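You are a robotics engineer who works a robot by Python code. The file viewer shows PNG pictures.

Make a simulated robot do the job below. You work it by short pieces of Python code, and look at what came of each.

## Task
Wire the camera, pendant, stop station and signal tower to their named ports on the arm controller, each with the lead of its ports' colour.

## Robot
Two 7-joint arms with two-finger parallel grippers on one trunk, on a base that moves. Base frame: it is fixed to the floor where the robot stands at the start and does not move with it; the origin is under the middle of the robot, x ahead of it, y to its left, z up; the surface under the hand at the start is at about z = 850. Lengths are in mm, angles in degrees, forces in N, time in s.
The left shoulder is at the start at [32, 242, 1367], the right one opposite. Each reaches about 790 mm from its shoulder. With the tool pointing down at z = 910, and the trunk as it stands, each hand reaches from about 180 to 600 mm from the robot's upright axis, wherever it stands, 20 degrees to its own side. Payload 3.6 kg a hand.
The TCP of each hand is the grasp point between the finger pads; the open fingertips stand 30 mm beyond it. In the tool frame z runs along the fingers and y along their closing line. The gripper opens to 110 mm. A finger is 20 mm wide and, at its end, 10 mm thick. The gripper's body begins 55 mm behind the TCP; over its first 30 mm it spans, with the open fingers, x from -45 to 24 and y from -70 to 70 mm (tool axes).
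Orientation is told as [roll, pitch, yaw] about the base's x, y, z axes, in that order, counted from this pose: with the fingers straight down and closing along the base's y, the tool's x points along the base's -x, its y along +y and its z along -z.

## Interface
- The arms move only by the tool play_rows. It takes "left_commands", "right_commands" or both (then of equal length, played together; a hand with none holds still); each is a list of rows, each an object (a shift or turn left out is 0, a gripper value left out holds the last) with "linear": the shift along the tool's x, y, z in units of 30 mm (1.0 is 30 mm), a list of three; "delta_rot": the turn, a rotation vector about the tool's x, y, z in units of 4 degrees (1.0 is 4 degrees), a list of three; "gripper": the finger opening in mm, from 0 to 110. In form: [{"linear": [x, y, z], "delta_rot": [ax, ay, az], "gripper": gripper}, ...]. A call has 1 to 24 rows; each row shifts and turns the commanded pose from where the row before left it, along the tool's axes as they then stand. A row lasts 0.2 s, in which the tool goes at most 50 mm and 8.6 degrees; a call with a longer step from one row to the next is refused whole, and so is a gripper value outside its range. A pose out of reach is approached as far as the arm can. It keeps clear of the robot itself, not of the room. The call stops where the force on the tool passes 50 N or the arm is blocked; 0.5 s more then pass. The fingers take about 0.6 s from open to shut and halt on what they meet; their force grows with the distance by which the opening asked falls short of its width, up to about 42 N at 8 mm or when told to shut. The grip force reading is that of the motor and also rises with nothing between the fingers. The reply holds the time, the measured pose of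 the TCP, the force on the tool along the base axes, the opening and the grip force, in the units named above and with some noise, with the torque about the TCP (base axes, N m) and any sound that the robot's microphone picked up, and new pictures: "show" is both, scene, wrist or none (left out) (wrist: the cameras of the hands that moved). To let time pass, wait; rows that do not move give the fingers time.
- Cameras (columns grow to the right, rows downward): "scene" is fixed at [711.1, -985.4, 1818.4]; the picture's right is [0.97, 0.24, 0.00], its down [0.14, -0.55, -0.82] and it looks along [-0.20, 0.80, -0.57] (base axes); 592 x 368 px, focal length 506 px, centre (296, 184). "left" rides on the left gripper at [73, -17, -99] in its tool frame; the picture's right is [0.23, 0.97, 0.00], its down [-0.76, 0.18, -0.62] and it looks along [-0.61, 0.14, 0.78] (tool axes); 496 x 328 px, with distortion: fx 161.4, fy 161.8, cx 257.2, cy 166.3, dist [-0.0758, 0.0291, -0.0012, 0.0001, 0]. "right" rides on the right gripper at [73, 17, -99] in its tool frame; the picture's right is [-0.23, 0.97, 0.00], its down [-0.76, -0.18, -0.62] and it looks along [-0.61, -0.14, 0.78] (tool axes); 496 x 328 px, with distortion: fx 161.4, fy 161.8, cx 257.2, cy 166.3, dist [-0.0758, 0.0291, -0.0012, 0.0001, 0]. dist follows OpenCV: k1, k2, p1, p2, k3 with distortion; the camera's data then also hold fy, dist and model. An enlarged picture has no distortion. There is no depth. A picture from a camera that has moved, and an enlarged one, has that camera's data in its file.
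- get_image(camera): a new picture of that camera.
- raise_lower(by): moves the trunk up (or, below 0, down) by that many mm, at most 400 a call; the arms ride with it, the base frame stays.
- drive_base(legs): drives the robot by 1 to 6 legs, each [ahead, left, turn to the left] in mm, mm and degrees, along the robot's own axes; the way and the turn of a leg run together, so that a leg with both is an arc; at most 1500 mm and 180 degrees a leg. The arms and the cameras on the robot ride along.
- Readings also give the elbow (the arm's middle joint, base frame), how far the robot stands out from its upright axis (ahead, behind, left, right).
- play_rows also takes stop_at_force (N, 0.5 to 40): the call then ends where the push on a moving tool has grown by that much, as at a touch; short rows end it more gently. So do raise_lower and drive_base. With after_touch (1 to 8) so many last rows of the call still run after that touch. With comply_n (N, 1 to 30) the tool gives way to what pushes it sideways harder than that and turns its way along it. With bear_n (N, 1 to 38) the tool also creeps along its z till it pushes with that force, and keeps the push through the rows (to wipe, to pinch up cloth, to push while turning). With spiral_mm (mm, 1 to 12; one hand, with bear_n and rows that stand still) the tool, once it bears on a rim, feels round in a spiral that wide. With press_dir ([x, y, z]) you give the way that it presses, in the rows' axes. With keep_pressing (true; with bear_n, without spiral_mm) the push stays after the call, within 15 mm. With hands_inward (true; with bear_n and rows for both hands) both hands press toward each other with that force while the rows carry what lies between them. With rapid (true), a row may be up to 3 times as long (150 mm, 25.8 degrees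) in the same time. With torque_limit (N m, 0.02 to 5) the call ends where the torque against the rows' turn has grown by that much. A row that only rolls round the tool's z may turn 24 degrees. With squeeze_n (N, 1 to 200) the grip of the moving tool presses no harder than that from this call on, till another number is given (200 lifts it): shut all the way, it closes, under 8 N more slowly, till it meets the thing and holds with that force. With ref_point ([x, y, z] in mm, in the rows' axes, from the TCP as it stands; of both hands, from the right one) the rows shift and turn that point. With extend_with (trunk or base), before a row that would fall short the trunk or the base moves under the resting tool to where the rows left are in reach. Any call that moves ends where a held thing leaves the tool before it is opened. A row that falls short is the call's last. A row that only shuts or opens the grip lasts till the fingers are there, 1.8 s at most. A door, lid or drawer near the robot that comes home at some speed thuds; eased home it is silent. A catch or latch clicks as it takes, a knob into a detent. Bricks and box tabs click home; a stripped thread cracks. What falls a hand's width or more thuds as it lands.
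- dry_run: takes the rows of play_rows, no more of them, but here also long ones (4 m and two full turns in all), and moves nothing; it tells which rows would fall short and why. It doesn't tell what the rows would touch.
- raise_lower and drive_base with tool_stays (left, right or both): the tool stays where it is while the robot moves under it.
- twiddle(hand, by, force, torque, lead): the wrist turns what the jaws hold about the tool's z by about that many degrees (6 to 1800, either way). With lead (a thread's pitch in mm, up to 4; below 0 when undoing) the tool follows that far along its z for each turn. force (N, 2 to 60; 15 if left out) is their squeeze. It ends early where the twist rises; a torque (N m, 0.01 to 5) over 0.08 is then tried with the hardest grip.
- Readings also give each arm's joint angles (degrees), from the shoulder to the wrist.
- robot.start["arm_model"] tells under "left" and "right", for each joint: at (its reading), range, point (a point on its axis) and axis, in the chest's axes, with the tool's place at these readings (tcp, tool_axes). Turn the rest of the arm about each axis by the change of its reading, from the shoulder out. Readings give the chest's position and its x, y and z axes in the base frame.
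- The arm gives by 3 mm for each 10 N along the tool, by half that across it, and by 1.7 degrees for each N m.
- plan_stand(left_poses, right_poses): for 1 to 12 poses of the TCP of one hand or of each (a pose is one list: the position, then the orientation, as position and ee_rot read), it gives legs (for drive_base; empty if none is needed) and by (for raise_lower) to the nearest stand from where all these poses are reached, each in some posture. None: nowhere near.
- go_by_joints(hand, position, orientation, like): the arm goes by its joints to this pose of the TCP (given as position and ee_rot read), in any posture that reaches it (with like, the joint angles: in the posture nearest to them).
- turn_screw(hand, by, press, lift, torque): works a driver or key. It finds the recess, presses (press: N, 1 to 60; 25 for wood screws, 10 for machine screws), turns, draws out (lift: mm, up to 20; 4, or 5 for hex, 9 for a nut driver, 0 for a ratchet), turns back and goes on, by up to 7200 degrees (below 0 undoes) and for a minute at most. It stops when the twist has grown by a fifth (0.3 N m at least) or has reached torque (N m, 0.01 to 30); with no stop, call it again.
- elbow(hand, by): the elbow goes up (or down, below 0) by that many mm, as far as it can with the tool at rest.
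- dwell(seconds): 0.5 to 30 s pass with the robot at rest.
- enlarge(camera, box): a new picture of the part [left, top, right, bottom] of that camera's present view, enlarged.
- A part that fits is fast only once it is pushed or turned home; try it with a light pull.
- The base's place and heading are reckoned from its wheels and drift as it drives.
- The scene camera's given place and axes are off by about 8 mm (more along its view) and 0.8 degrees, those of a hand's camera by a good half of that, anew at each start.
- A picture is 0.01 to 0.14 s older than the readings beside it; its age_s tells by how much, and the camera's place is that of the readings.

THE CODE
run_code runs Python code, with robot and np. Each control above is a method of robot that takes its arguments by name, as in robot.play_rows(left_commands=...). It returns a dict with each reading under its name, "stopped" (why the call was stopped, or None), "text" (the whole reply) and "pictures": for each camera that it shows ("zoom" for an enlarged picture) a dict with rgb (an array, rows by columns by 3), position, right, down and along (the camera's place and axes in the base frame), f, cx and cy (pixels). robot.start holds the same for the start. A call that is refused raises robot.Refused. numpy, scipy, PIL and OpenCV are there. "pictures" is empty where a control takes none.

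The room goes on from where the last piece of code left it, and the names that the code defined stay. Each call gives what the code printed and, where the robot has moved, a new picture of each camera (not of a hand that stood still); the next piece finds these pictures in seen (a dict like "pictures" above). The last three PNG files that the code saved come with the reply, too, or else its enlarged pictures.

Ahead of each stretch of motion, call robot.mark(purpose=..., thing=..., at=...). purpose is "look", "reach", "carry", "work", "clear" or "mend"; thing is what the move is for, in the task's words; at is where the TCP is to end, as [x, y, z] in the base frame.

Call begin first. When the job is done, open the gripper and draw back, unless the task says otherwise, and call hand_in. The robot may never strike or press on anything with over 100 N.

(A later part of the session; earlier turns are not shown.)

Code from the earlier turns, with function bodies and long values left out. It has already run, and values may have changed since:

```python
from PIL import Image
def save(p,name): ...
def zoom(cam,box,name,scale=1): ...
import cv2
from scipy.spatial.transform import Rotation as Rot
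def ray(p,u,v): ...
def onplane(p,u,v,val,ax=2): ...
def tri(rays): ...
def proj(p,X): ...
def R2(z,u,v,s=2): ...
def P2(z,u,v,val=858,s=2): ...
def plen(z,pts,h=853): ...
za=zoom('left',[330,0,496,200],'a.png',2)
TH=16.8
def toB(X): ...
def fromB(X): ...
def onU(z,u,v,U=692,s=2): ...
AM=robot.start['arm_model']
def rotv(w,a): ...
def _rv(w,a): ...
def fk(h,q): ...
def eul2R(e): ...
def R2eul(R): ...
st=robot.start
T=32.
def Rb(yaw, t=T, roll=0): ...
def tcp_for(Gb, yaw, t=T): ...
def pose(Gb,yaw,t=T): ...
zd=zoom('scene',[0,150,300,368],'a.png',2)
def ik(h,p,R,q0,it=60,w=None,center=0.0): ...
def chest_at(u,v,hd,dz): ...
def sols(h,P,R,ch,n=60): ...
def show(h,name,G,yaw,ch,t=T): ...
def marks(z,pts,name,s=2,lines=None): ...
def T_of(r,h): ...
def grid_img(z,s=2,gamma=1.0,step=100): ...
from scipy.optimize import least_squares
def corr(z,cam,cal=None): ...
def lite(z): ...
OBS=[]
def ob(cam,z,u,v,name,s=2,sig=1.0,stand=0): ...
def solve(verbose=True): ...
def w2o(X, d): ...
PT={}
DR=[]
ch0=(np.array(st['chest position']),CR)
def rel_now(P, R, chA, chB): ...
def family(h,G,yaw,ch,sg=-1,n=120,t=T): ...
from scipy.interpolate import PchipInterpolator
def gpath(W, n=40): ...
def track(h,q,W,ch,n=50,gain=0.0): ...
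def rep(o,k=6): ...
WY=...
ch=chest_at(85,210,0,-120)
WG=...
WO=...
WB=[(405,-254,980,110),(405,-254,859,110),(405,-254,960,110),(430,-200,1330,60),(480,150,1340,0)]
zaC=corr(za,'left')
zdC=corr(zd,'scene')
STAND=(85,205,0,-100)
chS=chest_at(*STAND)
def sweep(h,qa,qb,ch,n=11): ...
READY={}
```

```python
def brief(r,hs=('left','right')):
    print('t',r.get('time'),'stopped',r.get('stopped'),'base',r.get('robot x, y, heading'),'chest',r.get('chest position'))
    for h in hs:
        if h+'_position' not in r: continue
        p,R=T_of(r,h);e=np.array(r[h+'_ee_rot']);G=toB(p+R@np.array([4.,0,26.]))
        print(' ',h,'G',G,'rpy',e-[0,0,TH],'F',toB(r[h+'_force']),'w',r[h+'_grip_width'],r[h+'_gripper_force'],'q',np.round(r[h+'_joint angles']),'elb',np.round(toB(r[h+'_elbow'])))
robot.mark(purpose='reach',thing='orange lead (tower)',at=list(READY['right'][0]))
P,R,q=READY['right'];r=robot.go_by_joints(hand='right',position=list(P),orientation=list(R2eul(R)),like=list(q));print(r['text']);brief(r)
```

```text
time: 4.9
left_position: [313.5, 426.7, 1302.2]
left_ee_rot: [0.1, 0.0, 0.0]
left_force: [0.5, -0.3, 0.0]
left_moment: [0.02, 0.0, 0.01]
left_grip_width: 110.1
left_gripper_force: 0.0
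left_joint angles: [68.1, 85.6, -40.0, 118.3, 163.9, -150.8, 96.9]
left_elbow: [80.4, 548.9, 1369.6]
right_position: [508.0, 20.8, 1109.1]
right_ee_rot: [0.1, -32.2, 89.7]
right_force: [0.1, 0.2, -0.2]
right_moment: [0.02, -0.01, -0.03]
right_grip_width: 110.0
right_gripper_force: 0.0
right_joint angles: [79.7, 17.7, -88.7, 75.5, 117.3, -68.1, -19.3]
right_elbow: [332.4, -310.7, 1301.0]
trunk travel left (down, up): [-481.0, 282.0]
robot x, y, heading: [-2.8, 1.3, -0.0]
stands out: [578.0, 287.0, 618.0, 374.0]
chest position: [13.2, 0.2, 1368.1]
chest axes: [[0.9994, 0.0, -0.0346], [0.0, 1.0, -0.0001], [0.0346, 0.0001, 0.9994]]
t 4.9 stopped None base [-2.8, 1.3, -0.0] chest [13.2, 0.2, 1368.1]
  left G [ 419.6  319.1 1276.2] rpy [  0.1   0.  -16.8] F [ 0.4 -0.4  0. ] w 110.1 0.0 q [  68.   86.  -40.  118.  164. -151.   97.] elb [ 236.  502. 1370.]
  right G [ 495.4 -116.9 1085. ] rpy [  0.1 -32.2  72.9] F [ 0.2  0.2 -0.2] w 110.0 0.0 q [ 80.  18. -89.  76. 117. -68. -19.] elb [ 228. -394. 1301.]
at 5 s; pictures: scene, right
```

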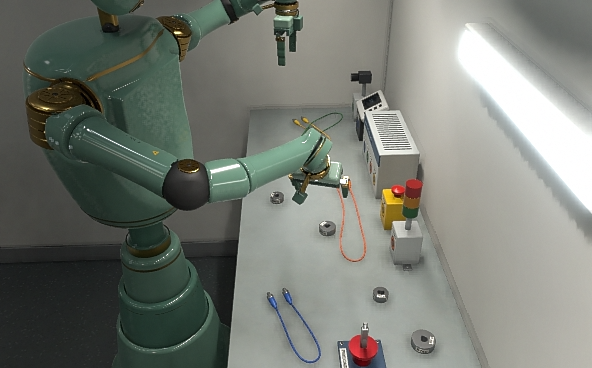

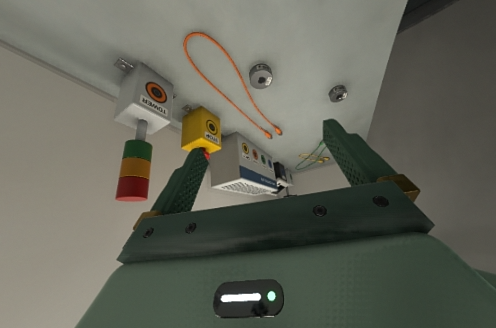

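```python
from scipy.ndimage import map_coordinates, gaussian_filter
CUR=dict(stand=0)
def W2O(X): return w2o(X,DR[CUR['stand']]) if CUR['stand']<len(DR) else np.array(X,float)
def view(cam): return robot.get_image(camera=cam)['pictures'][cam]
def zoom_at(cam,full,X,halfmm=45,minhalf=41):
    fc=corr(full,cam);c=proj(fc,X);d=np.linalg.norm(np.array(X)-fc['position'])
    hw=max(minhalf,1.5*halfmm*full['f']/d);H,Wd=full['rgb'].shape[:2];hh=hw*H/Wd
    box=[max(0,c[0]-hw),max(0,c[1]-hh),min(Wd,c[0]+hw),min(H,c[1]+hh)]
    return robot.enlarge(camera=cam,box=[int(round(b)) for b in box])['pictures']['zoom']
def projN(p,X):
    X=X-p['position'];x=X@p['right'];y=X@p['down'];w=X@p['along'];return p['f']*x/w+p['cx'],p.get('fy',p['f'])*y/w+p['cy']
def rectify(zc,C,e1,e2,half=(32,32),res=0.2):
    a=np.arange(-half[0],half[0]+1e-6,res);b=np.arange(-half[1],half[1]+1e-6,res)
    A,B=np.meshgrid(a,b);X=C+A[...,None]*e1+B[...,None]*e2
    u,v=projN(zc,X)
    return cv2.remap(zc['rgb'],u.astype(np.float32),v.astype(np.float32),cv2.INTER_CUBIC),a,b
HUE={'S':(17,32),'T':(3,16),'C':(50,85),'P':(100,120)}
def find_port(cam,z,name,half=36):
    zc=corr(z,cam);C=W2O(PT[name]) if cam!='scene' else PT[name]
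    e1=fromB([0,-1,0]);e2=np.array([0,0,-1.])
    im,a,b=rectify(zc,C,e1,e2,(half,half))
    g=gaussian_filter(im.astype(float),(1.5,1.5,0));f=g.max(2)-g.min(2)
    # ring: coloured annulus between two dark rings; score chroma steps at both edges
    th=np.radians(np.arange(0,360,5));cs,sn=np.cos(th),np.sin(th)
    def samp(x,y,r): return map_coordinates(f,[(y+r*sn+half)/.2,(x+r*cs+half)/.2],order=1,mode='nearest')
    best=max(((np.clip(np.minimum(samp(x,y,14),samp(x,y,16.5))-np.maximum(samp(x,y,7.5),samp(x,y,19.7)),-10,40).mean(),x,y) for x in np.arange(-14,14.1,1) for y in np.arange(-14,14.1,1)))
    x,y=best[1:];
    for it in range(3):
        E=[]
        for r0,sg in ((10,1),(18.3,-1)):
            rs=np.arange(r0-2.5,r0+2.5,.1);pr=np.array([samp(x,y,r) for r in rs]);gd=sg*np.gradient(pr,axis=0);k=gd.argmax(0);m=gd.max(0)
            ok=(m>0.35*np.percentile(m,80))&(k>0)&(k<len(rs)-1)
            E.append(np.c_[x+rs[k]*cs,y+rs[k]*sn][ok])
        s=least_squares(lambda p:np.r_[np.hypot(*(E[0]-p[:2]).T)-p[2],np.hypot(*(E[1]-p[:2]).T)-p[3],0.01*(p[2]-10),0.01*(p[3]-18.3)],[x,y,10,18.3],loss='cauchy',f_scale=.25);x,y=s.x[:2]
    X=C+x*e1+y*e2
    im=im.copy()
    for r in s.x[2:]: cv2.circle(im,(int(round((x+half)/.2)),int(round((y+half)/.2))),int(round(r/.2)),(255,0,255),1)
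    return X,proj(zc,X),im,dict(off=(round(x,1),round(y,1)),r=np.round(s.x[2:],1),n=[len(e) for e in E],rms=round(float(np.median(np.abs(s.fun))),2),score=round(best[0]))
def tile(ims,name,cols=3):
    h=max(i.shape[0] for i in ims);w=max(i.shape[1] for i in ims);rows=-(-len(ims)//cols)
    o=np.zeros((rows*h,min(cols,len(ims))*w,3),np.uint8)
    for k,i in enumerate(ims): o[(k//cols)*h:(k//cols)*h+i.shape[0],(k%cols)*w:(k%cols)*w+i.shape[1]]=i
    Image.fromarray(o).save(name)
def survey(cam,names,fn='a.png'):
    full=view(cam);out=[];ims=[]
    for n in names:
        z=zoom_at(cam,full,W2O(PT[n]));X,px,im,info=find_port(cam,z,n);print(n,toB(X),info);out.append((cam,lite(z),px,n,1.0,CUR['stand']));ims.append(im)
    tile(ims,fn);return out
o1=survey('right',['dT','dS','cS','cT','cC','cP'])
```

```text
dT [ 694.  -107.1  899. ] {'off': (np.float64(-1.6), np.float64(0.7)), 'r': array([10.8, 17.8]), 'n': [72, 72], 'rms': 0.04, 'score': 40}
dS [694.2  42.7 899.3] {'off': (np.float64(-2.1), np.float64(0.5)), 'r': array([10.8, 17.8]), 'n': [72, 72], 'rms': 0.03, 'score': 40}
cS [694.2 207.1 899.8] {'off': (np.float64(-1.8), np.float64(-0.1)), 'r': array([10.8, 17.9]), 'n': [72, 72], 'rms': 0.08, 'score': 40}
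cT [694.3 276.7 900. ] {'off': (np.float64(-1.4), np.float64(-0.2)), 'r': array([10.7, 17.8]), 'n': [72, 72], 'rms': 0.13, 'score': 40}
cC [694.3 346.4 900. ] {'off': (np.float64(-1.2), np.float64(-0.3)), 'r': array([10.7, 17.8]), 'n': [72, 72], 'rms': 0.16, 'score': 33}
cP [694.4 415.8 900.3] {'off': (np.float64(-0.6), np.float64(-0.5)), 'r': array([10.6, 17.9]), 'n': [72, 72], 'rms': 0.27, 'score': 38}
at 5 s; pictures: a.png
```

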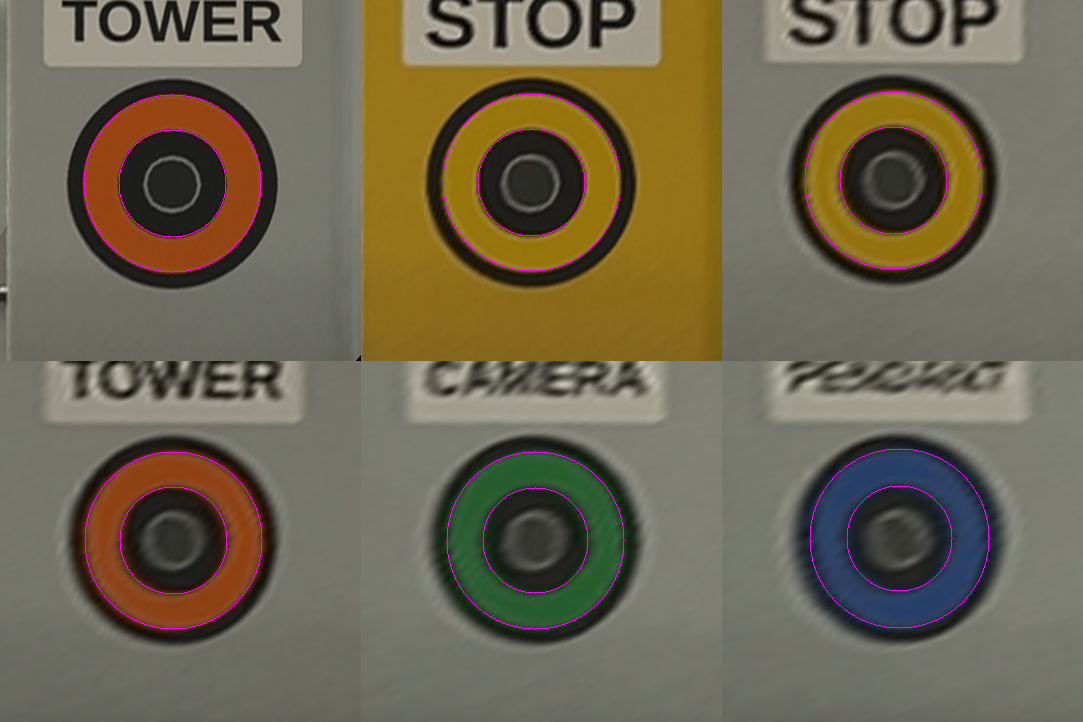

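```python
OBS+=o1
def leg_to(r,u,v,hd):
    x,y,h=r['robot x, y, heading'];tgt=W2O(fromB([u,v,0]));d=rotv([0,0,1],-h)@(tgt-np.array([x,y,0]))
    dth=hd+TH+(DR[CUR['stand']][2] if CUR['stand']<len(DR) else 0)-h;a=np.radians(dth)
    M=np.eye(2) if abs(a)<1e-4 else np.array([[np.sin(a),-(1-np.cos(a))],[1-np.cos(a),np.sin(a)]])/a
    return [float(v_) for v_ in np.linalg.solve(M,d[:2])]+[float(dth)]
robot.mark(purpose='reach',thing='yellow lead (stop station)',at=list(READY['left'][0]))
P,R,q=READY['left'];r=robot.go_by_joints(hand='left',position=list(P),orientation=list(R2eul(R)),like=list(q));brief(r)
if r['stopped'] is None:
    leg=leg_to(r,85,205,0);print(leg)
    robot.mark(purpose='reach',thing='orange lead (tower)',at=list(tcp_for((595,235,1085),90)))
    r=robot.drive_base(legs=[leg]);brief(r);print(r['stands out'])
```

```text
t 11.4 stopped None base [-2.8, 1.3, -0.0] chest [12.0, 0.3, 1368.5]
  left G [ 507.7  354.9 1085.2] rpy [  0.  -32.1  99.2] F [0.2 0.3 0.5] w 110.1 0.0 q [ 106.   62. -127.   99. -140.  114.  -65.] elb [ 339.  426. 1393.]
  right G [ 495.3 -116.3 1085.3] rpy [  0.  -32.   73.1] F [ 0.6 -0.4  0.2] w 110.0 0.1 q [ 79.  18. -88.  75. 117. -69. -19.] elb [ 227. -390. 1299.]
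[56.924885065325206, 214.28962451406008, 16.8]
t 13.3 stopped None base [29.9, 223.6, 17.2] chest [38.7, 224.0, 1368.4]
  left G [ 469.9  689.6 1085.5] rpy [ -0.1 -32.2 116.3] F [-0.4 -0.6  0.1] w 110.1 0.0 q [ 106.   62. -127.   99. -140.  114.  -65.] elb [ 283.  712. 1392.]
  right G [ 597.7  235.5 1083.7] rpy [  0.  -32.2  90.3] F [-0.4 -0.6  0.1] w 110.0 0.2 q [ 79.  18. -88.  75. 117. -69. -19.] elb [ 421. -102. 1301.]
[578.0, 323.0, 578.0, 376.0]
at 13 s; pictures: scene, right, left
```

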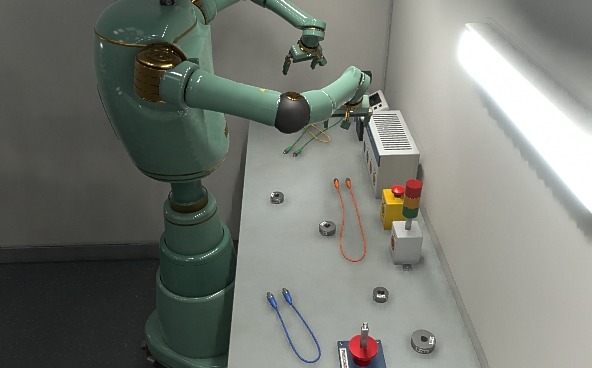

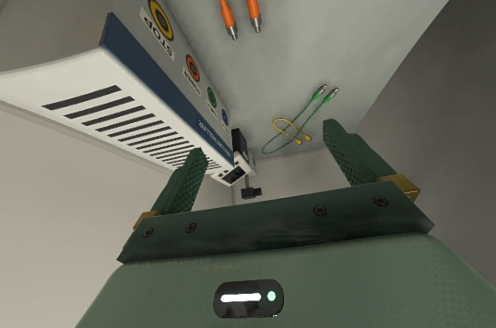

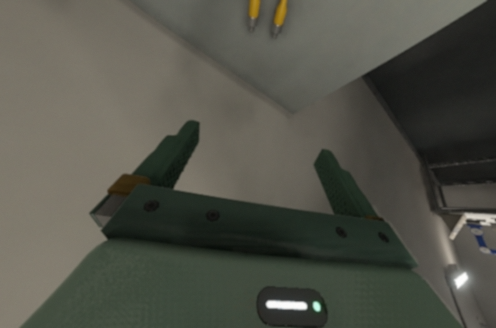

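```python
CUR['stand']=1
o2=survey('right',['cS','cT','cC','cP'])
full=view('right')
zA=zoom_at('right',full,fromB([598,262,858]));grid_img(zA).save('b.png')
zB=zoom_at('right',full,fromB([450,500,858]));grid_img(zB).save('c.png')
```

```text
cS [694.2 212.4 900.6] {'off': (np.float64(-7.1), np.float64(-0.9)), 'r': array([10.8, 17.8]), 'n': [72, 72], 'rms': 0.06, 'score': 40}
cT [694.3 282.8 899.7] {'off': (np.float64(-7.5), np.float64(0.0)), 'r': array([10.9, 17.9]), 'n': [72, 72], 'rms': 0.08, 'score': 40}
cC [694.3 353.7 898.7] {'off': (np.float64(-8.5), np.float64(1.0)), 'r': array([10.9, 18. ]), 'n': [72, 72], 'rms': 0.13, 'score': 37}
cP [694.4 424.8 898. ] {'off': (np.float64(-9.6), np.float64(1.8)), 'r': array([11. , 18.1]), 'n': [72, 72], 'rms': 0.15, 'score': 40}
at 13 s; pictures: a.png, b.png, c.png
```

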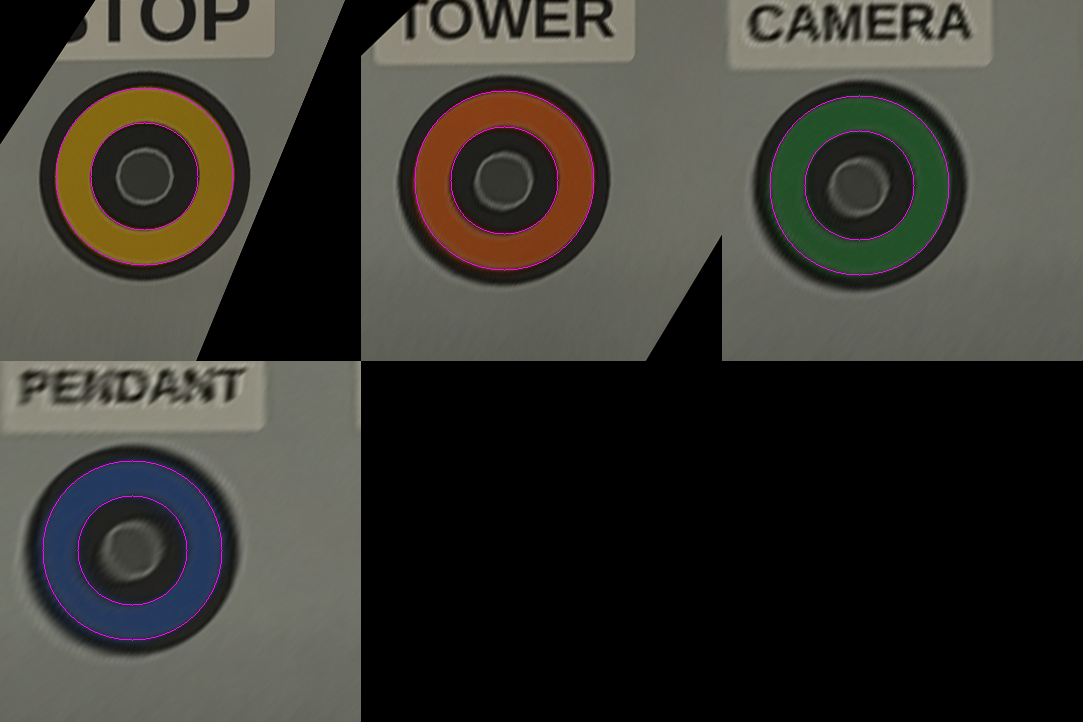

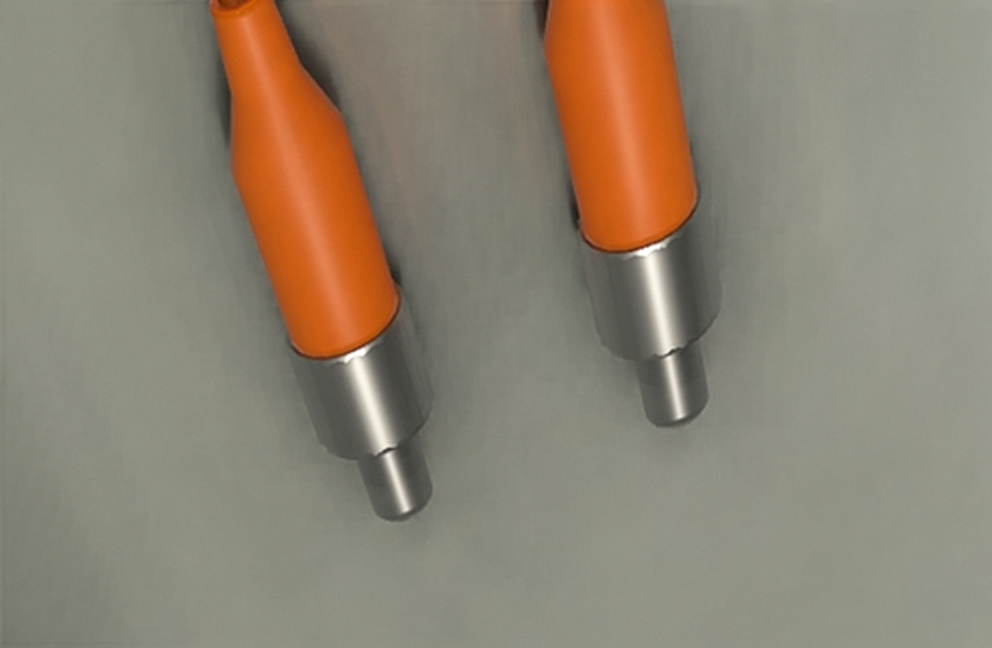

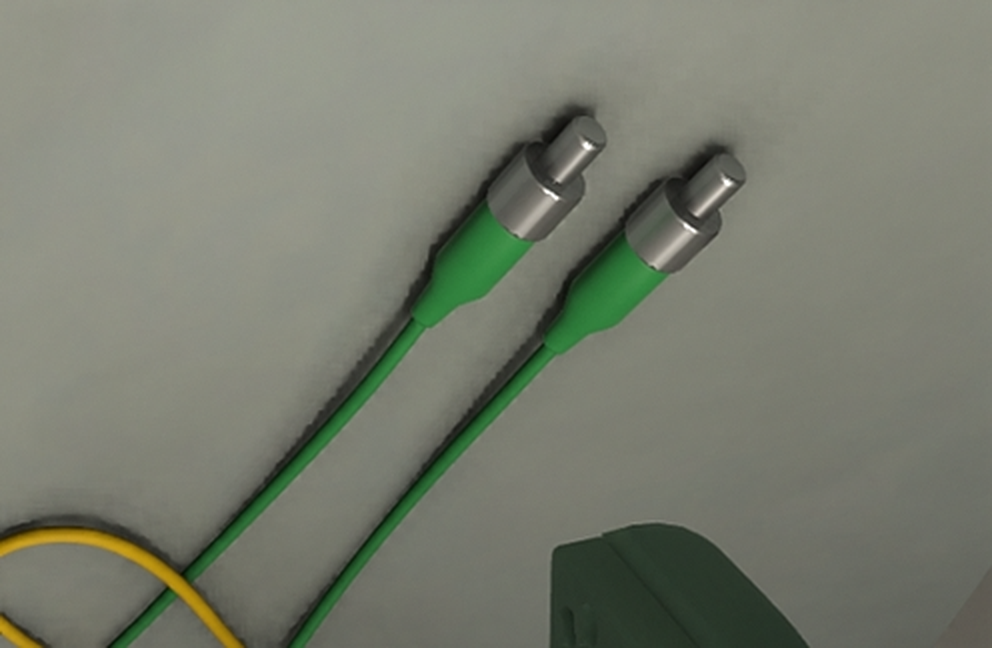

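```python
OBS+=o2
ob('right',zB,588,135,'gBt',sig=2,stand=1);ob('right',zB,728,172,'gAt',sig=2,stand=1);ob('right',zB,423,318,'gBe',sig=3,stand=1);ob('right',zB,554,344,'gAe',sig=3,stand=1)
ob('right',zA,401,497,'oBt',sig=4,stand=1);ob('right',zA,675,403,'oAt',sig=4,stand=1)
solve()
robot.mark(purpose='reach',thing='orange lead (tower)',at=list(tcp_for((597,235,985),90)))
r=robot.raise_lower(by=-100);brief(r)
```

```text
cost 19.920243711470704 n 211 plane [16.74, 693.17, 899.82, 858.22] drift [[ 0.   0.   0. ]
 [-0.7  5.8  0.5]]
left [-6.07, -1.89, 4.47, -0.01, 0.05, -0.33]
right [-2.69, 0.24, 0.5, -0.09, -0.33, 0.26]
scene [5.92, 3.24, 4.18, 0.47, -1.11, 0.02]
bAe [ 373.2 -287.7  858.2]; bAt [ 352.8 -237.7  858.3]; bBe [ 411.1 -275.7  858.2]; bBt [ 393.  -224.7  858.2]; cC [693.6 345.7 899.8]; cP [693.7 415.6 899.8]; cS [693.4 205.9 899.8]; cT [693.5 275.8 899.8]; dC [693.7 739.1 899.8]; dP [693.7 589.9 899.8]; dS [693.3  41.5 899.8]; dT [ 693.2 -107.7  899.8]; gAe [435.5 503.1 858.3]; gAt [405.9 458.1 858.1]; gBe [469.3 482.1 858.4]; gBt [439.9 436.4 858.2]; oAe [578.  221.6 858.3]; oAt [576.7 275.4 858.2]; oBe [617.5 222.3 858.2]; oBt [617.  276.1 858.2]; yAe [471.4 677.3 858.1]; yAt [447.1 726.2 858.2]; yBe [507.  696.  858.1]; yBt [482.5 744.  858.2]; 
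big []
t 15.1 stopped None base [29.9, 223.2, 17.1] chest [56.4, 231.3, 1269.8]
  left G [468.3 690.2 985. ] rpy [  0.  -32.2 116.2] F [-0.3 -0.4 -1. ] w 110.1 0.0 q [ 107.   66. -124.  103. -144.  117.  -65.] elb [ 285.  723. 1286.]
  right G [597.9 236.5 985.8] rpy [ -0.2 -32.1  90.1] F [-0.3 -0.   0.1] w 110.0 0.0 q [ 71.  18. -72.  81. 107. -81. -11.] elb [ 426. -106. 1157.]
at 15 s; pictures: scene, right, left
```

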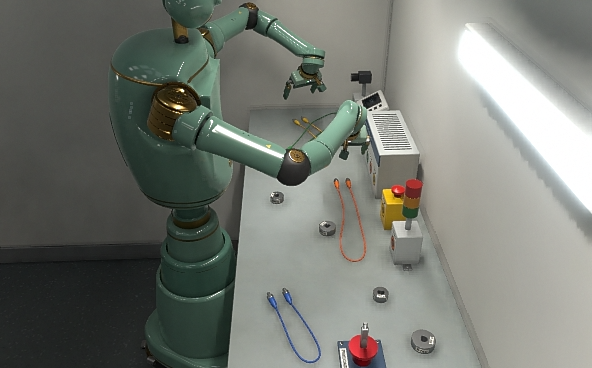

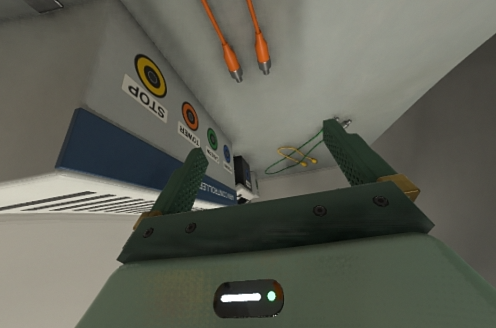

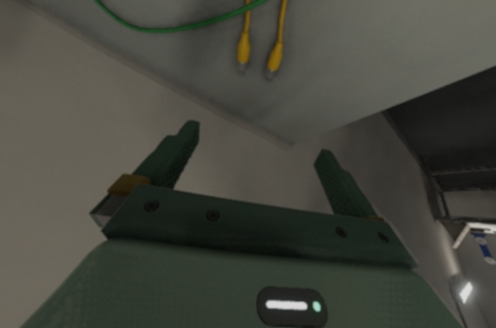

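```python
from scipy.optimize import minimize
PROF=dict(sp=11.5,rp=4.5,sc=23.5,rc=9.0,sb=41.0,rb=8.4,st=49.,rt=4.2,se=55.,re=3.5)
def axis_dir(yaw,pitch=0): return fromB([np.cos(np.radians(yaw))*np.cos(np.radians(pitch)),np.sin(np.radians(yaw))*np.cos(np.radians(pitch)),np.sin(np.radians(pitch))])
_a=np.linspace(0,2*np.pi,40,endpoint=False)
def circ(tip,a,s,r):
    e1=np.cross(a,[0,0,1.]);e1/=np.linalg.norm(e1);e2=np.cross(a,e1)
    return tip-a*s+r*(np.cos(_a)[:,None]*e1+np.sin(_a)[:,None]*e2)
def segs(pf): return [('m',0.3,pf['rp'],pf['sp'],pf['rp']),('m',pf['sp'],pf['rc'],pf['sc'],pf['rc']),('c',pf['sc'],pf['rb'],pf['sb'],pf['rb']),('c',pf['sb'],pf['rb'],pf['st'],pf['rt']),('c',pf['st'],pf['rt'],pf['se'],pf['re'])]
def hulls(zc,tip,a,pf=None):
    out=[]
    for k,s0,r0,s1,r1 in segs(pf or PROF):
        u,v=projN(zc,np.vstack([circ(tip,a,s0,r0),circ(tip,a,s1,r1)]));out.append((k,cv2.convexHull(np.c_[u,v].astype(np.float32))[:,0],s0,s1))
    return out
def render(zc,tip,a,pf=None,S_=2):
    H,Wd=zc['rgb'].shape[:2];m=np.zeros((H*S_,Wd*S_),np.uint8);scam=(tip-zc['position'])@a
    for k,hl,s0,s1 in sorted(hulls(zc,tip,a,pf),key=lambda h_:-max(h_[2]-scam,scam-h_[3],0)):
        cv2.fillConvexPoly(m,np.round(((hl+.5)*S_-.5)*16).astype(np.int32),255 if k=='c' else 0,cv2.LINE_8,4)
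    return cv2.resize(m,(Wd,H),interpolation=cv2.INTER_AREA)/255.
HUES={'o':(2,17),'y':(17,32),'g':(50,88),'b':(98,125)}
def cmask(rgb,col,thr=None):
    hsv=cv2.cvtColor(rgb,cv2.COLOR_RGB2HSV).astype(float);lo,hi=HUES[col]
    ch_=rgb.max(2).astype(float)-rgb.min(2)
    t=thr or {'o':55,'y':45,'g':32,'b':35}[col]
    return np.clip((ch_-t)/20+.5,0,1)*((hsv[...,0]>=lo)&(hsv[...,0]<=hi))
def overlay(zc,plugs,name,s=2,gamma=.8):
    im=np.array(grid_img(zc,s,gamma))
    for tip,a in plugs:
        for k,hl,_,_ in hulls(zc,tip,a): cv2.polylines(im,[np.round(((hl+.5)*s-.5)*16).astype(np.int32)],True,(255,0,255),1,cv2.LINE_AA,4)
    if name: Image.fromarray(im).save(name)
    return im
def fit_plug(zc,col,tipB,yaw,zfix=858.5,freeprof=False):
    m=cmask(zc['rgb'],col);x=np.array([tipB[0],tipB[1],yaw],float)
    for blur in (8,3,1):
        mb=gaussian_filter(m,blur)
        def f(x):
            return (cv2.GaussianBlur(render(zc,fromB([x[0],x[1],zfix]),axis_dir(x[2])),(0,0),blur)-mb)[roi]
        roi=cv2.dilate((render(zc,fromB([x[0],x[1],zfix]),axis_dir(x[2]))>0).astype(np.uint8),np.ones((4*blur+13,)*2,np.uint8))>0
        for it in range(6):
            r0=f(x);J=np.array([(f(x+d)-f(x-d))/(2*d.sum()) for d in np.diag([.4,.4,1.])]).T;x=x-np.linalg.lstsq(J,r0,rcond=None)[0]
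    return np.array([x[0],x[1],zfix]),x[2],float(np.abs(f(x)).mean())
o3=survey('right',['cS','cT','cC'])
full=view('right')
zA=corr(zoom_at('right',full,W2O(fromB([598,250,858])),50),'right')
res_=[fit_plug(zA,'o',toB(W2O(PT[n])),90) for n in ('oBt','oAt')];print(res_,[toB(W2O(PT[n])) for n in ('oBt','oAt')])
overlay(zA,[(fromB(t),axis_dir(y)) for t,y,_ in res_],'b.png');
```

```text
cS [694.7 213.2 901.2] {'off': (np.float64(-0.8), np.float64(-1.3)), 'r': array([10.7, 17.7]), 'n': [72, 72], 'rms': 0.07, 'score': 40}
cT [694.2 282.4 901.1] {'off': (np.float64(0.0), np.float64(-1.3)), 'r': array([10.7, 17.7]), 'n': [72, 72], 'rms': 0.07, 'score': 40}
cC [693.7 351.4 901. ] {'off': (np.float64(0.9), np.float64(-1.2)), 'r': array([10.8, 17.8]), 'n': [72, 72], 'rms': 0.07, 'score': 40}
[(array([618.3, 283.3, 858.5]), np.float64(91.96711644197985), 0.09508232968637084), (array([579.1, 282.3, 858.5]), np.float64(91.41866190116286), 0.09393357351701596)] [array([617.8, 282.1, 858.2]), array([577.4, 281. , 858.2])]
at 15 s; pictures: a.png, b.png
```

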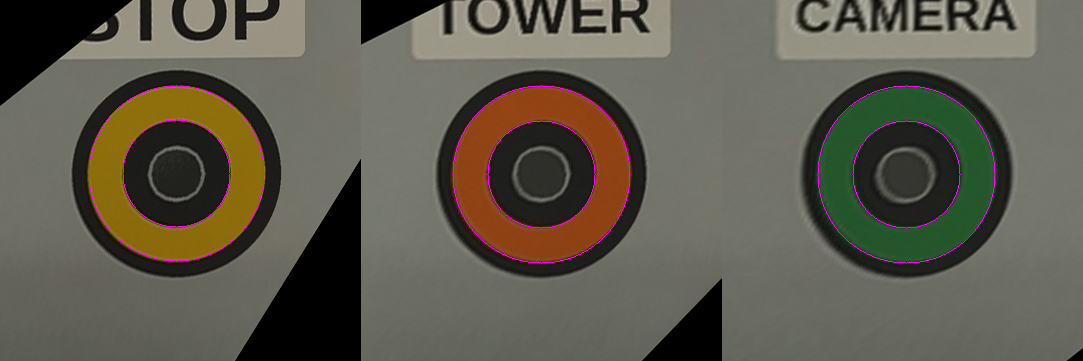

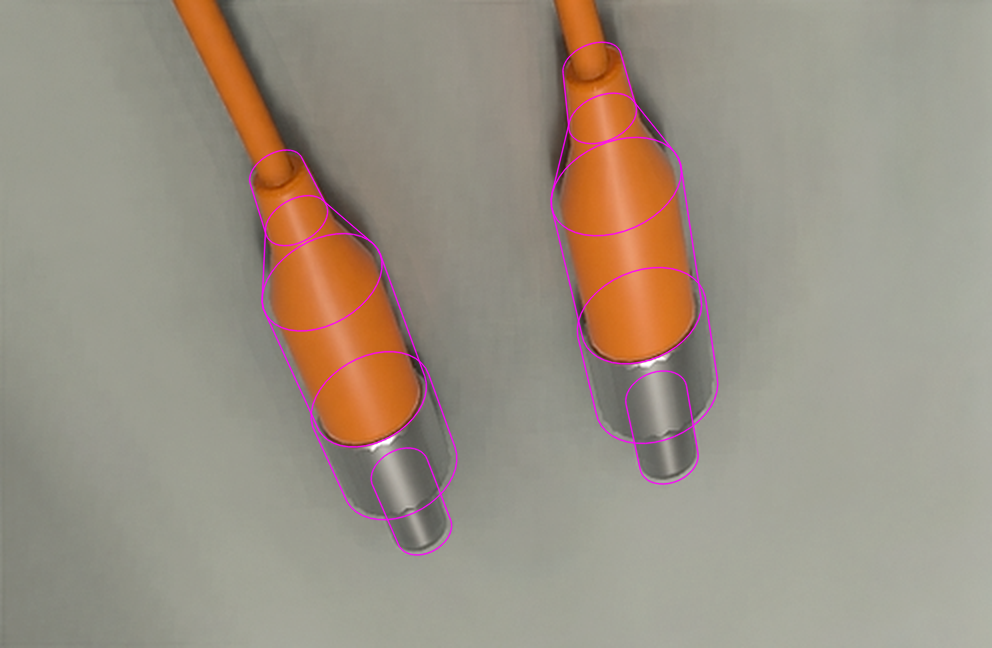

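```python
PROF.update(rp=4.3,sp=12.,sc=23.3,rc=8.5,rb=7.8,sb=41.,st=48.,rt=4.0,se=54.,re=3.2)
OBS+=o3
GP=np.array([4.,0,26.]);LAST={'r':r}
def state(h,r=None):
    r=r or LAST['r'];p,R=T_of(r,h);e=R2eul(R);return np.r_[toB(p+R@GP),(e[2]-TH+180)%360-180,-e[1],e[0]]
def poseof(w): R=Rb(w[3],w[4],w[5]);return fromB(w[:3])-R@GP,R
def plan(h,W,vmax=36.,wmax=6.5,ramp=3.,n=None,start=None):
    s0=state(h) if start is None else np.array(start,float)
    A=np.array([s0]+[list(w)+[T,0.][len(w)-4:] for w in W],float)
    d=np.maximum(np.linalg.norm(np.diff(A[:,:3],axis=0),axis=1)/vmax,np.linalg.norm(np.diff(A[:,3:],axis=0),axis=1)/wmax)+1e-6
    f=PchipInterpolator(np.r_[0,np.cumsum(d)],A);D=f(np.linspace(0,d.sum(),400));Ps=np.array([poseof(w)[0] for w in D])
    c=np.r_[0,np.cumsum(np.maximum(np.linalg.norm(np.diff(Ps,axis=0),axis=1)/vmax,np.linalg.norm(np.diff(D[:,3:],axis=0),axis=1)/wmax)+1e-9)]
    N=n or 1
    while True:
        k=np.arange(N)+.5;sp=np.minimum(1,np.minimum(k,N-k)/ramp)
        if n or sp.sum()>=c[-1]: break
        N+=1
    tt=np.cumsum(sp)/sp.sum()*c[-1]
    return s0,np.array([np.interp(tt,c,D[:,j]) for j in range(6)]).T
def torows(s0,Q,grip=None):
    p,R=poseof(s0);rows=[]
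    for i,w in enumerate(Q):
        p2,R2_=poseof(w);row={'linear':[float(x) for x in R.T@(p2-p)/30],'delta_rot':[float(x) for x in np.degrees(Rot.from_matrix(R.T@R2_).as_rotvec())/4]}
        g=grip.get(i) if isinstance(grip,dict) else (grip if i==0 else None)
        if g is not None: row['gripper']=float(g)
        rows.append(row);p,R=p2,R2_
    return rows
def play(h,rows,**kw):
    r=robot.play_rows(**{h+'_commands':rows},**kw);LAST['r']=r;brief(r,[h])
    ex=[l for l in r['text'].split('\n') if not l.startswith(('time','left_','right_','trunk','robot x','stands','chest'))]
    if ex: print('  ',ex)
    return r
def go(h,W,grip=None,dry=False,pk={},**kw):
    s0,Q=plan(h,W,**pk);rows=torows(s0,Q,grip);print('rows',len(rows))
    if dry: print(robot.dry_run(**{h+'_commands':rows})['text']);return
    for i in range(0,len(rows),24):
        r=play(h,rows[i:i+24],**kw)
        if r['stopped']: break
    return r
def mark(purpose,thing,w): robot.mark(purpose=purpose,thing=thing,at=[round(float(x),1) for x in tcp_for(w[:3],w[3])])
def graspG(tip,yaw,s=32.): return (tip[0]-s*np.cos(np.radians(yaw)),tip[1]-s*np.sin(np.radians(yaw)))
tip,yaw,_=fit_plug(zA,'o',(618,283),90);print(tip,yaw)
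gx,gy=graspG(tip,yaw)
go('right',[(gx,gy,900,yaw),(gx,gy,858.5,yaw),(gx,gy,940,yaw),(520,60,1100,45),(500,-100,1030,0),(610,-104,905,0),(672,-104,900,0)],dry=True,pk=dict(n=24))
mark('reach','orange lead, plug for the signal tower',(gx,gy,858.5,yaw))
r=go('right',[(gx,gy,905,yaw),(gx,gy,880,yaw)],grip=28,pk=dict(vmax=25))
full=view('right');zA=corr(zoom_at('right',full,fromB([gx,gy,865]),40),'right')
tip2,yaw2,e=fit_plug(zA,'o',tip,yaw);print(tip2,yaw2,e);overlay(zA,[(fromB(tip2),axis_dir(yaw2))],'b.png');
```

```text
[618.8 283.2 858.5] 91.33473181161717
rows 24
every row is in reach
rows 8
t 17.2 stopped None base [29.9, 223.2, 17.1] chest [56.9, 231.6, 1269.7]
  right G [619.3 251.5 879. ] rpy [  0.2 -32.1  91.2] F [ 0.2  0.1 -0.1] w 28.3 0.0 q [ 63.   8. -71.  58. 101. -73. -31.] elb [ 412.  -52. 1110.]
   ["right joints allow a turn about the tool's z of: [210.0, -140.0]"]
[617.1 277.6 858.5] 91.64601205597269 0.0811277844775931
at 17 s; pictures: scene, right, b.png
```

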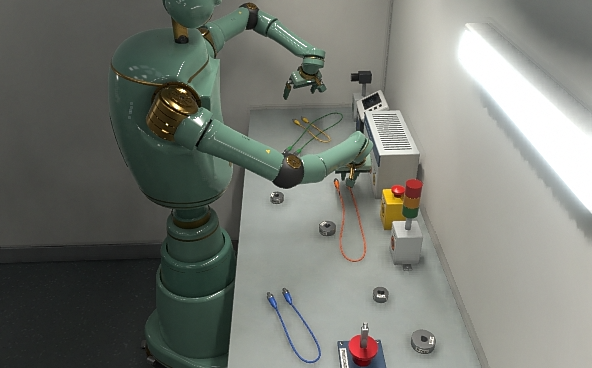

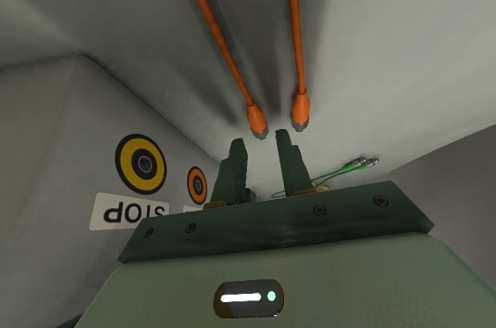

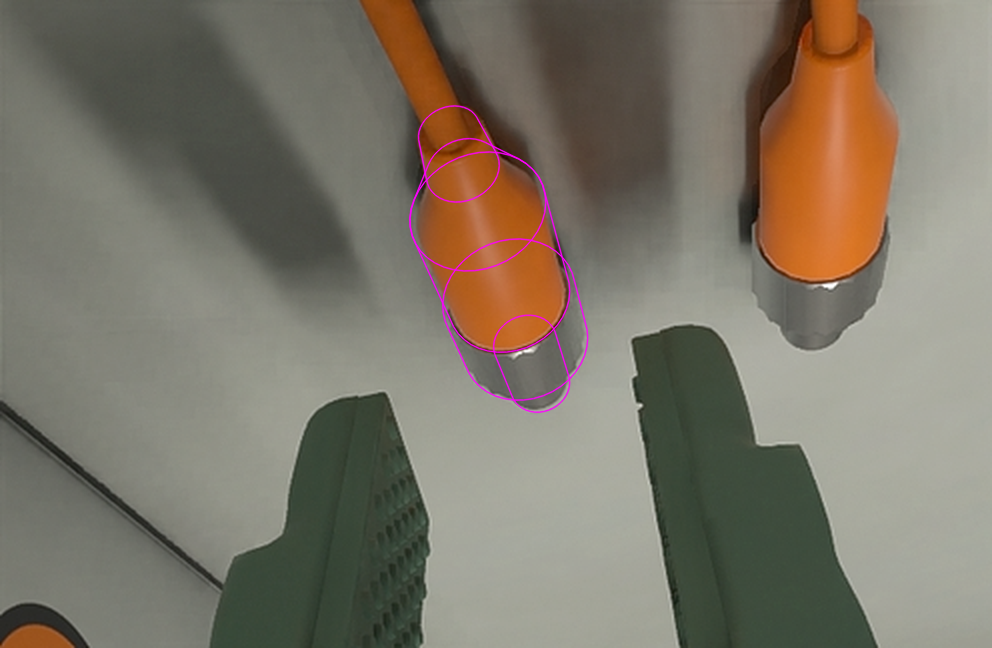

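```python
zr=zoom_at('right',full,fromB([gx,gy,865]),40);p,R=T_of(r,'right');w=r['right_grip_width']/2
for X,px in [((10,-w,30),(385,393)),((-10,-w,30),(430,525)),((10,w,30),(633,340))]:
    print((proj(corr(zr,'right'),p+R@np.array(X))+.5)*2-.5,px)
o4=survey('right',['cS','cT'])
zB=zoom_at('right',full,fromB([450,470,858]));grid_img(zB).save('c.png')
print(toB(zA['position']),zr['age_s'],R.T@(zr['position']-p))
```

```text
[386.6 398.1] (385, 393)
[431.6 531.7] (430, 525)
[621.  347.2] (633, 340)
cS [694.7 211.2 898.3] {'off': (np.float64(1.2), np.float64(1.5)), 'r': array([10.9, 17.9]), 'n': [72, 72], 'rms': 0.04, 'score': 40}
cT [694.2 281.  898.2] {'off': (np.float64(1.4), np.float64(1.6)), 'r': array([10.8, 17.9]), 'n': [72, 72], 'rms': 0.06, 'score': 40}
[607.  125.7 945.6] 0.054 [ 74.9  18.1 -97.3]
at 17 s; pictures: a.png, c.png
```

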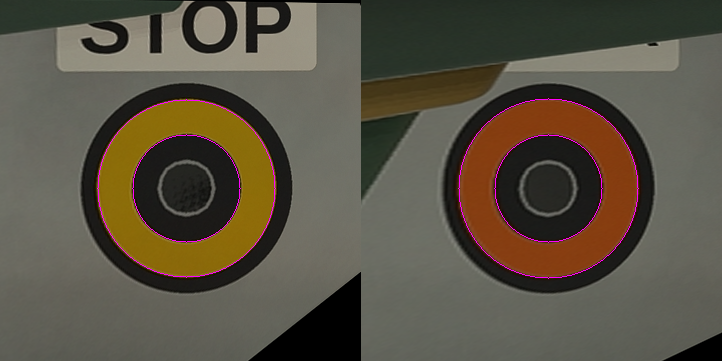

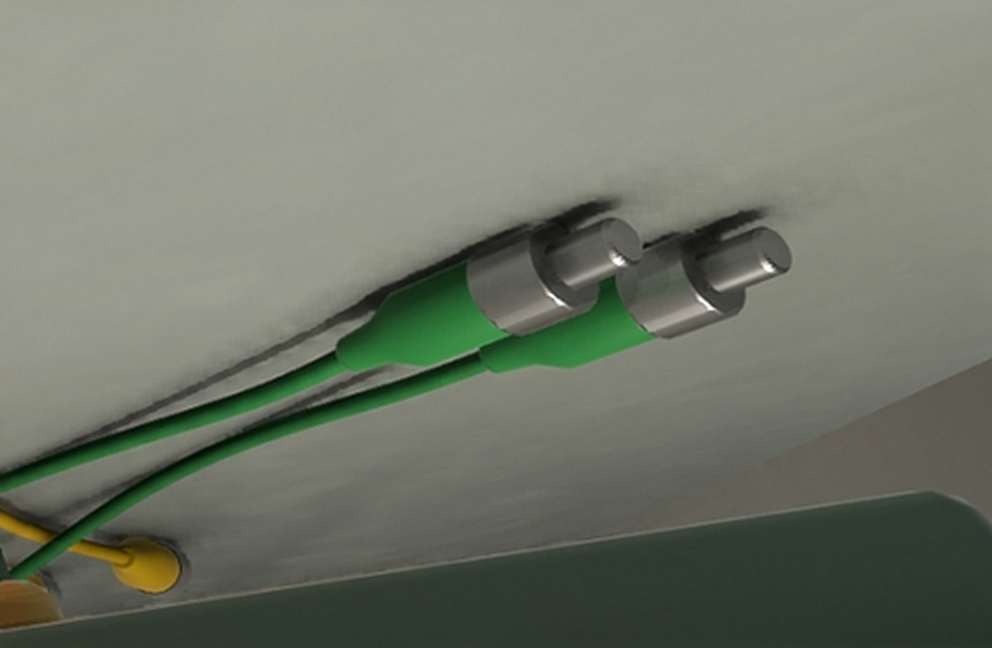

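```python
for i in range(4):
    rr=robot.get_image(camera='right');z=rr['pictures']['right'];print(rr.get('right_position'),rr.get('right_ee_rot'),z['position'],np.round(z['along'],4).tolist())
print(rr['text'])
p,R=T_of(r,'right');print(p,r['right_ee_rot'])
cp=np.array(r['chest position']);cr=np.array(r['chest axes']).T;pp,RR,_,_=fk('right',r['right_joint angles']);print(cr@pp+cp,R2eul(cr@RR))
Rc=np.array([z['right'],z['down'],z['along']]).T;z0=st['pictures']['right'];Rc0=np.array([z0['right'],z0['down'],z0['along']]).T;p0,R0_=T_of(st,'right')
MOUNT={}
for h in ('left','right'):
    z0=st['pictures'][h];p0,R0_=T_of(st,h);MOUNT[h]=(R0_.T@(z0['position']-p0),R0_.T@np.array([z0['right'],z0['down'],z0['along']]).T)
Rt=Rc@MOUNT['right'][1].T;print('tool from camera',z['position']-Rt@MOUNT['right'][0],R2eul(Rt))
```

```text
None None [542.2 294.9 945.9] [-0.1554, 0.9275, -0.3403]
None None [542.2 294.9 945.9] [-0.1554, 0.9275, -0.3403]
None None [542.2 294.9 945.9] [-0.1554, 0.9275, -0.3403]
None None [542.2 294.9 945.9] [-0.1554, 0.9275, -0.3403]
taken
[523.5 409.9 903.2] [0.2, -32.1, 108.0]
[524.7 411.3 903.8] [  0.1 -32.2 108. ]
tool from camera [523.1 408.7 902.9] [  0.2 -32.  108. ]
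at 17 s; pictures: none, as the robot has not moved
```

```python
OBS+=o4
gx,gy=graspG((618,280.5),91.4)
s0,Q=plan('right',[(gx,gy,853,91.4)],n=7,ramp=1)
rows=torows(s0,Q)
R=Rb(91.4);up=[float(x) for x in R.T@np.array([0,0,1.5])/30]
r=play('right',rows+[{'linear':up}],stop_at_force=3,after_touch=1,show='wrist')
```

```text
t 19.6 stopped None base [29.9, 223.2, 17.1] chest [54.7, 232.0, 1269.7]
  right G [619.3 248.9 857. ] rpy [  0.1 -32.1  91.2] F [-1.1 -0.8  0. ] w 28.3 0.1 q [ 61.   7. -71.  55. 100. -72. -34.] elb [ 408.  -45. 1101.]
   ["right joints allow a turn about the tool's z of: [210.0, -130.0]", 'a touch in row 7; it went on from row 8']
at 20 s; pictures: scene, right
```

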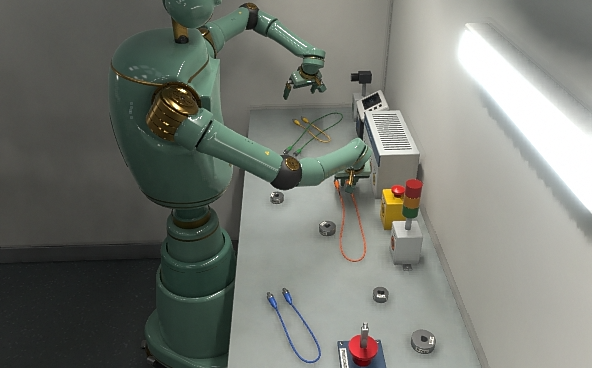

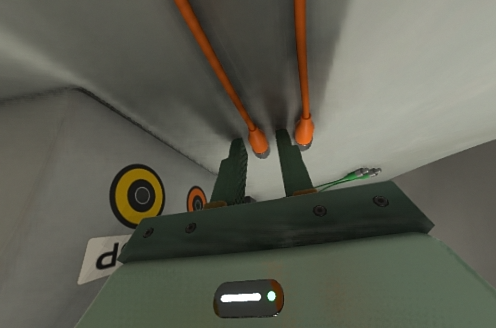

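```python
r=play('right',[{'gripper':0}])
def inhand_view(h):
    full=view(h);p,R=T_of(LAST['r'],h);return corr(zoom_at(h,full,p+R@GP,30),h),full
zA,full=inhand_view('right')
tip2,yaw2,e=fit_plug(zA,'o',(618,279),91,zfix=858);print(tip2,yaw2,e);overlay(zA,[(fromB(tip2),axis_dir(yaw2))],'b.png',gamma=.6);
```

```text
t 21.0 stopped None base [29.9, 223.2, 17.1] chest [54.6, 232.0, 1269.7]
  right G [619.1 249.3 857.1] rpy [  0.2 -32.1  91.7] F [ 0.4  0.1 -0.7] w 14.3 41.6 q [ 61.   7. -71.  55. 101. -72. -35.] elb [ 404.  -44. 1103.]
   ["right joints allow a turn about the tool's z of: [210.0, -130.0]"]
[617.5 283.  858. ] 90.94428577922034 0.10912309173326508
at 21 s; pictures: scene, right, b.png
```

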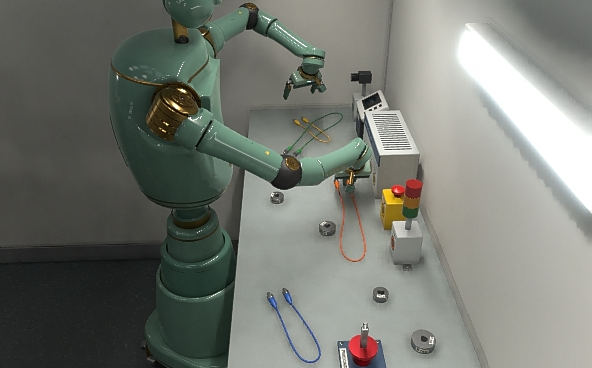

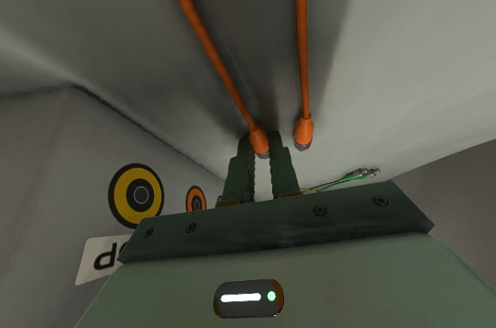

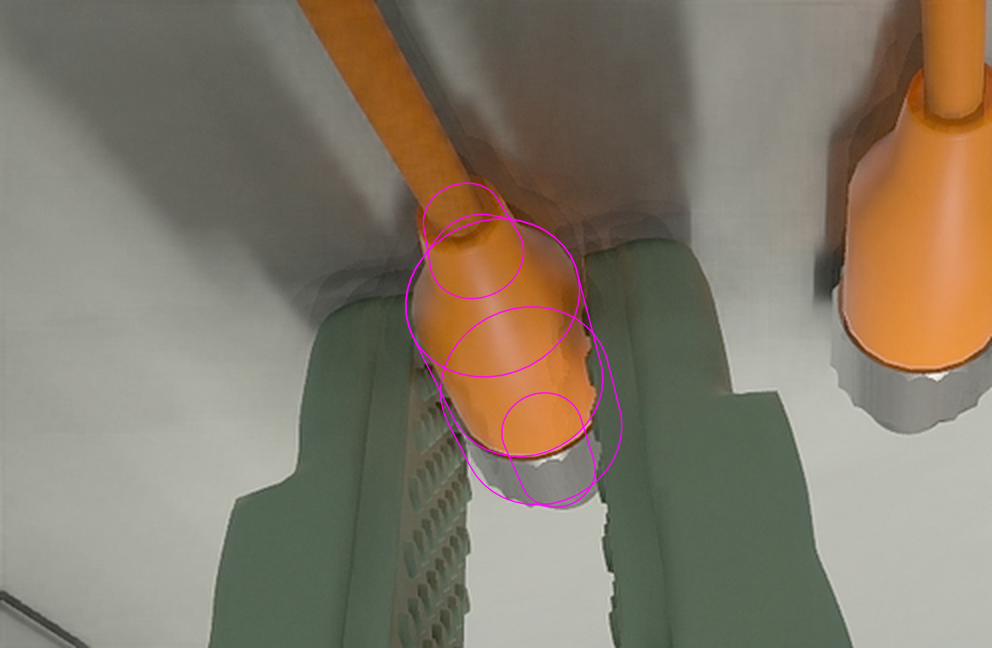

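```python
def portB(n): return toB(W2O(PT[n]))
pt=portB('dT');print(pt)
Wc=[(617,246,935,91),(555,70,1050,48),(535,-85,985,5),(585,pt[1],912,0.5),(pt[0]-58,pt[1],899,0.5)]
go('right',Wc,dry=True)
mark('carry','orange lead, plug for the signal tower',(pt[0]-22,pt[1],899,0.5))
r=go('right',Wc)
```

```text
[ 697.  -101.1  899.8]
rows 24
every row is in reach
rows 24
t 26.1 stopped None base [29.9, 223.2, 17.1] chest [54.7, 231.8, 1269.5]
  right G [ 635.1 -100.   901.7] rpy [ -0.1 -32.2   0.6] F [ 0.9 -0.9 -0.3] w 14.3 42.3 q [ 59.  56. -76. 100.  59. -67.  73.] elb [ 310. -281. 1157.]
   ["right joints allow a turn about the tool's z of: [160.0, -270.0]"]
at 26 s; pictures: scene, right
```

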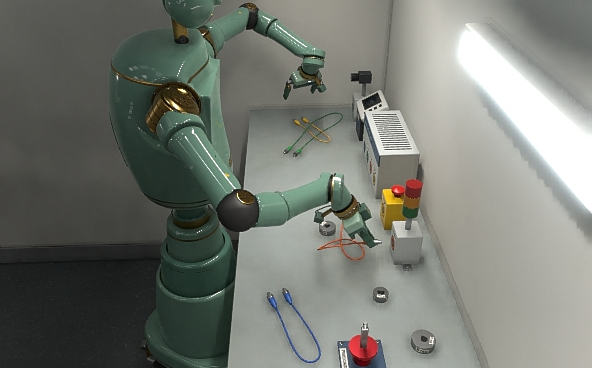

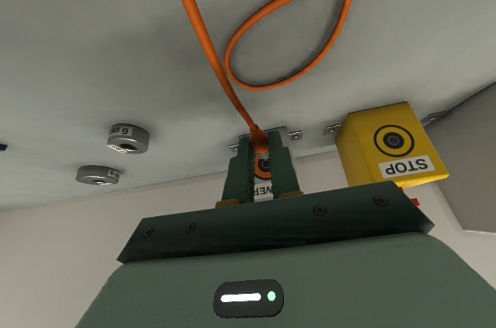

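```python
def near_view(h,n):
    full=view(h);p,R=T_of(LAST['r'],h);X=(p+R@GP+W2O(PT[n]))/2
    return zoom_at(h,full,X,36),full
zr,full=near_view('right','dT');zA=corr(zr,'right')
X,px,im,info=find_port('right',zr,'dT');print(toB(X),info)
o5=survey('right',['dS'],'c.png')
def tool_cam(z,h):
    Rc=np.array([z['right'],z['down'],z['along']]).T;Rt=Rc@MOUNT[h][1].T;return z['position']-Rt@MOUNT[h][0],Rt
p,R=tool_cam(zr,'right');print(toB(p+R@GP))
aT=np.array([-np.cos(np.radians(T)),0,np.sin(np.radians(T))]);upT=np.array([-np.sin(np.radians(T)),0,-np.cos(np.radians(T))])
tipT=GP+33.7*aT+1.0*upT+np.array([0,0.6,0])
Image.fromarray(im).save('a.png');overlay(zA,[(p+R@tipT,R@aT)],'b.png',gamma=.7);
```

```text
[ 697.  -103.9  899.8] {'off': (np.float64(2.7), np.float64(0.1)), 'r': array([10.8, 17.8]), 'n': [32, 20], 'rms': 0.01, 'score': 14}
dS [696.   45.3 900. ] {'off': (np.float64(2.9), np.float64(-0.2)), 'r': array([10.8, 17.8]), 'n': [72, 72], 'rms': 0.02, 'score': 40}
[ 634.4 -100.9  902.3]
at 26 s; pictures: c.png, a.png, b.png
```

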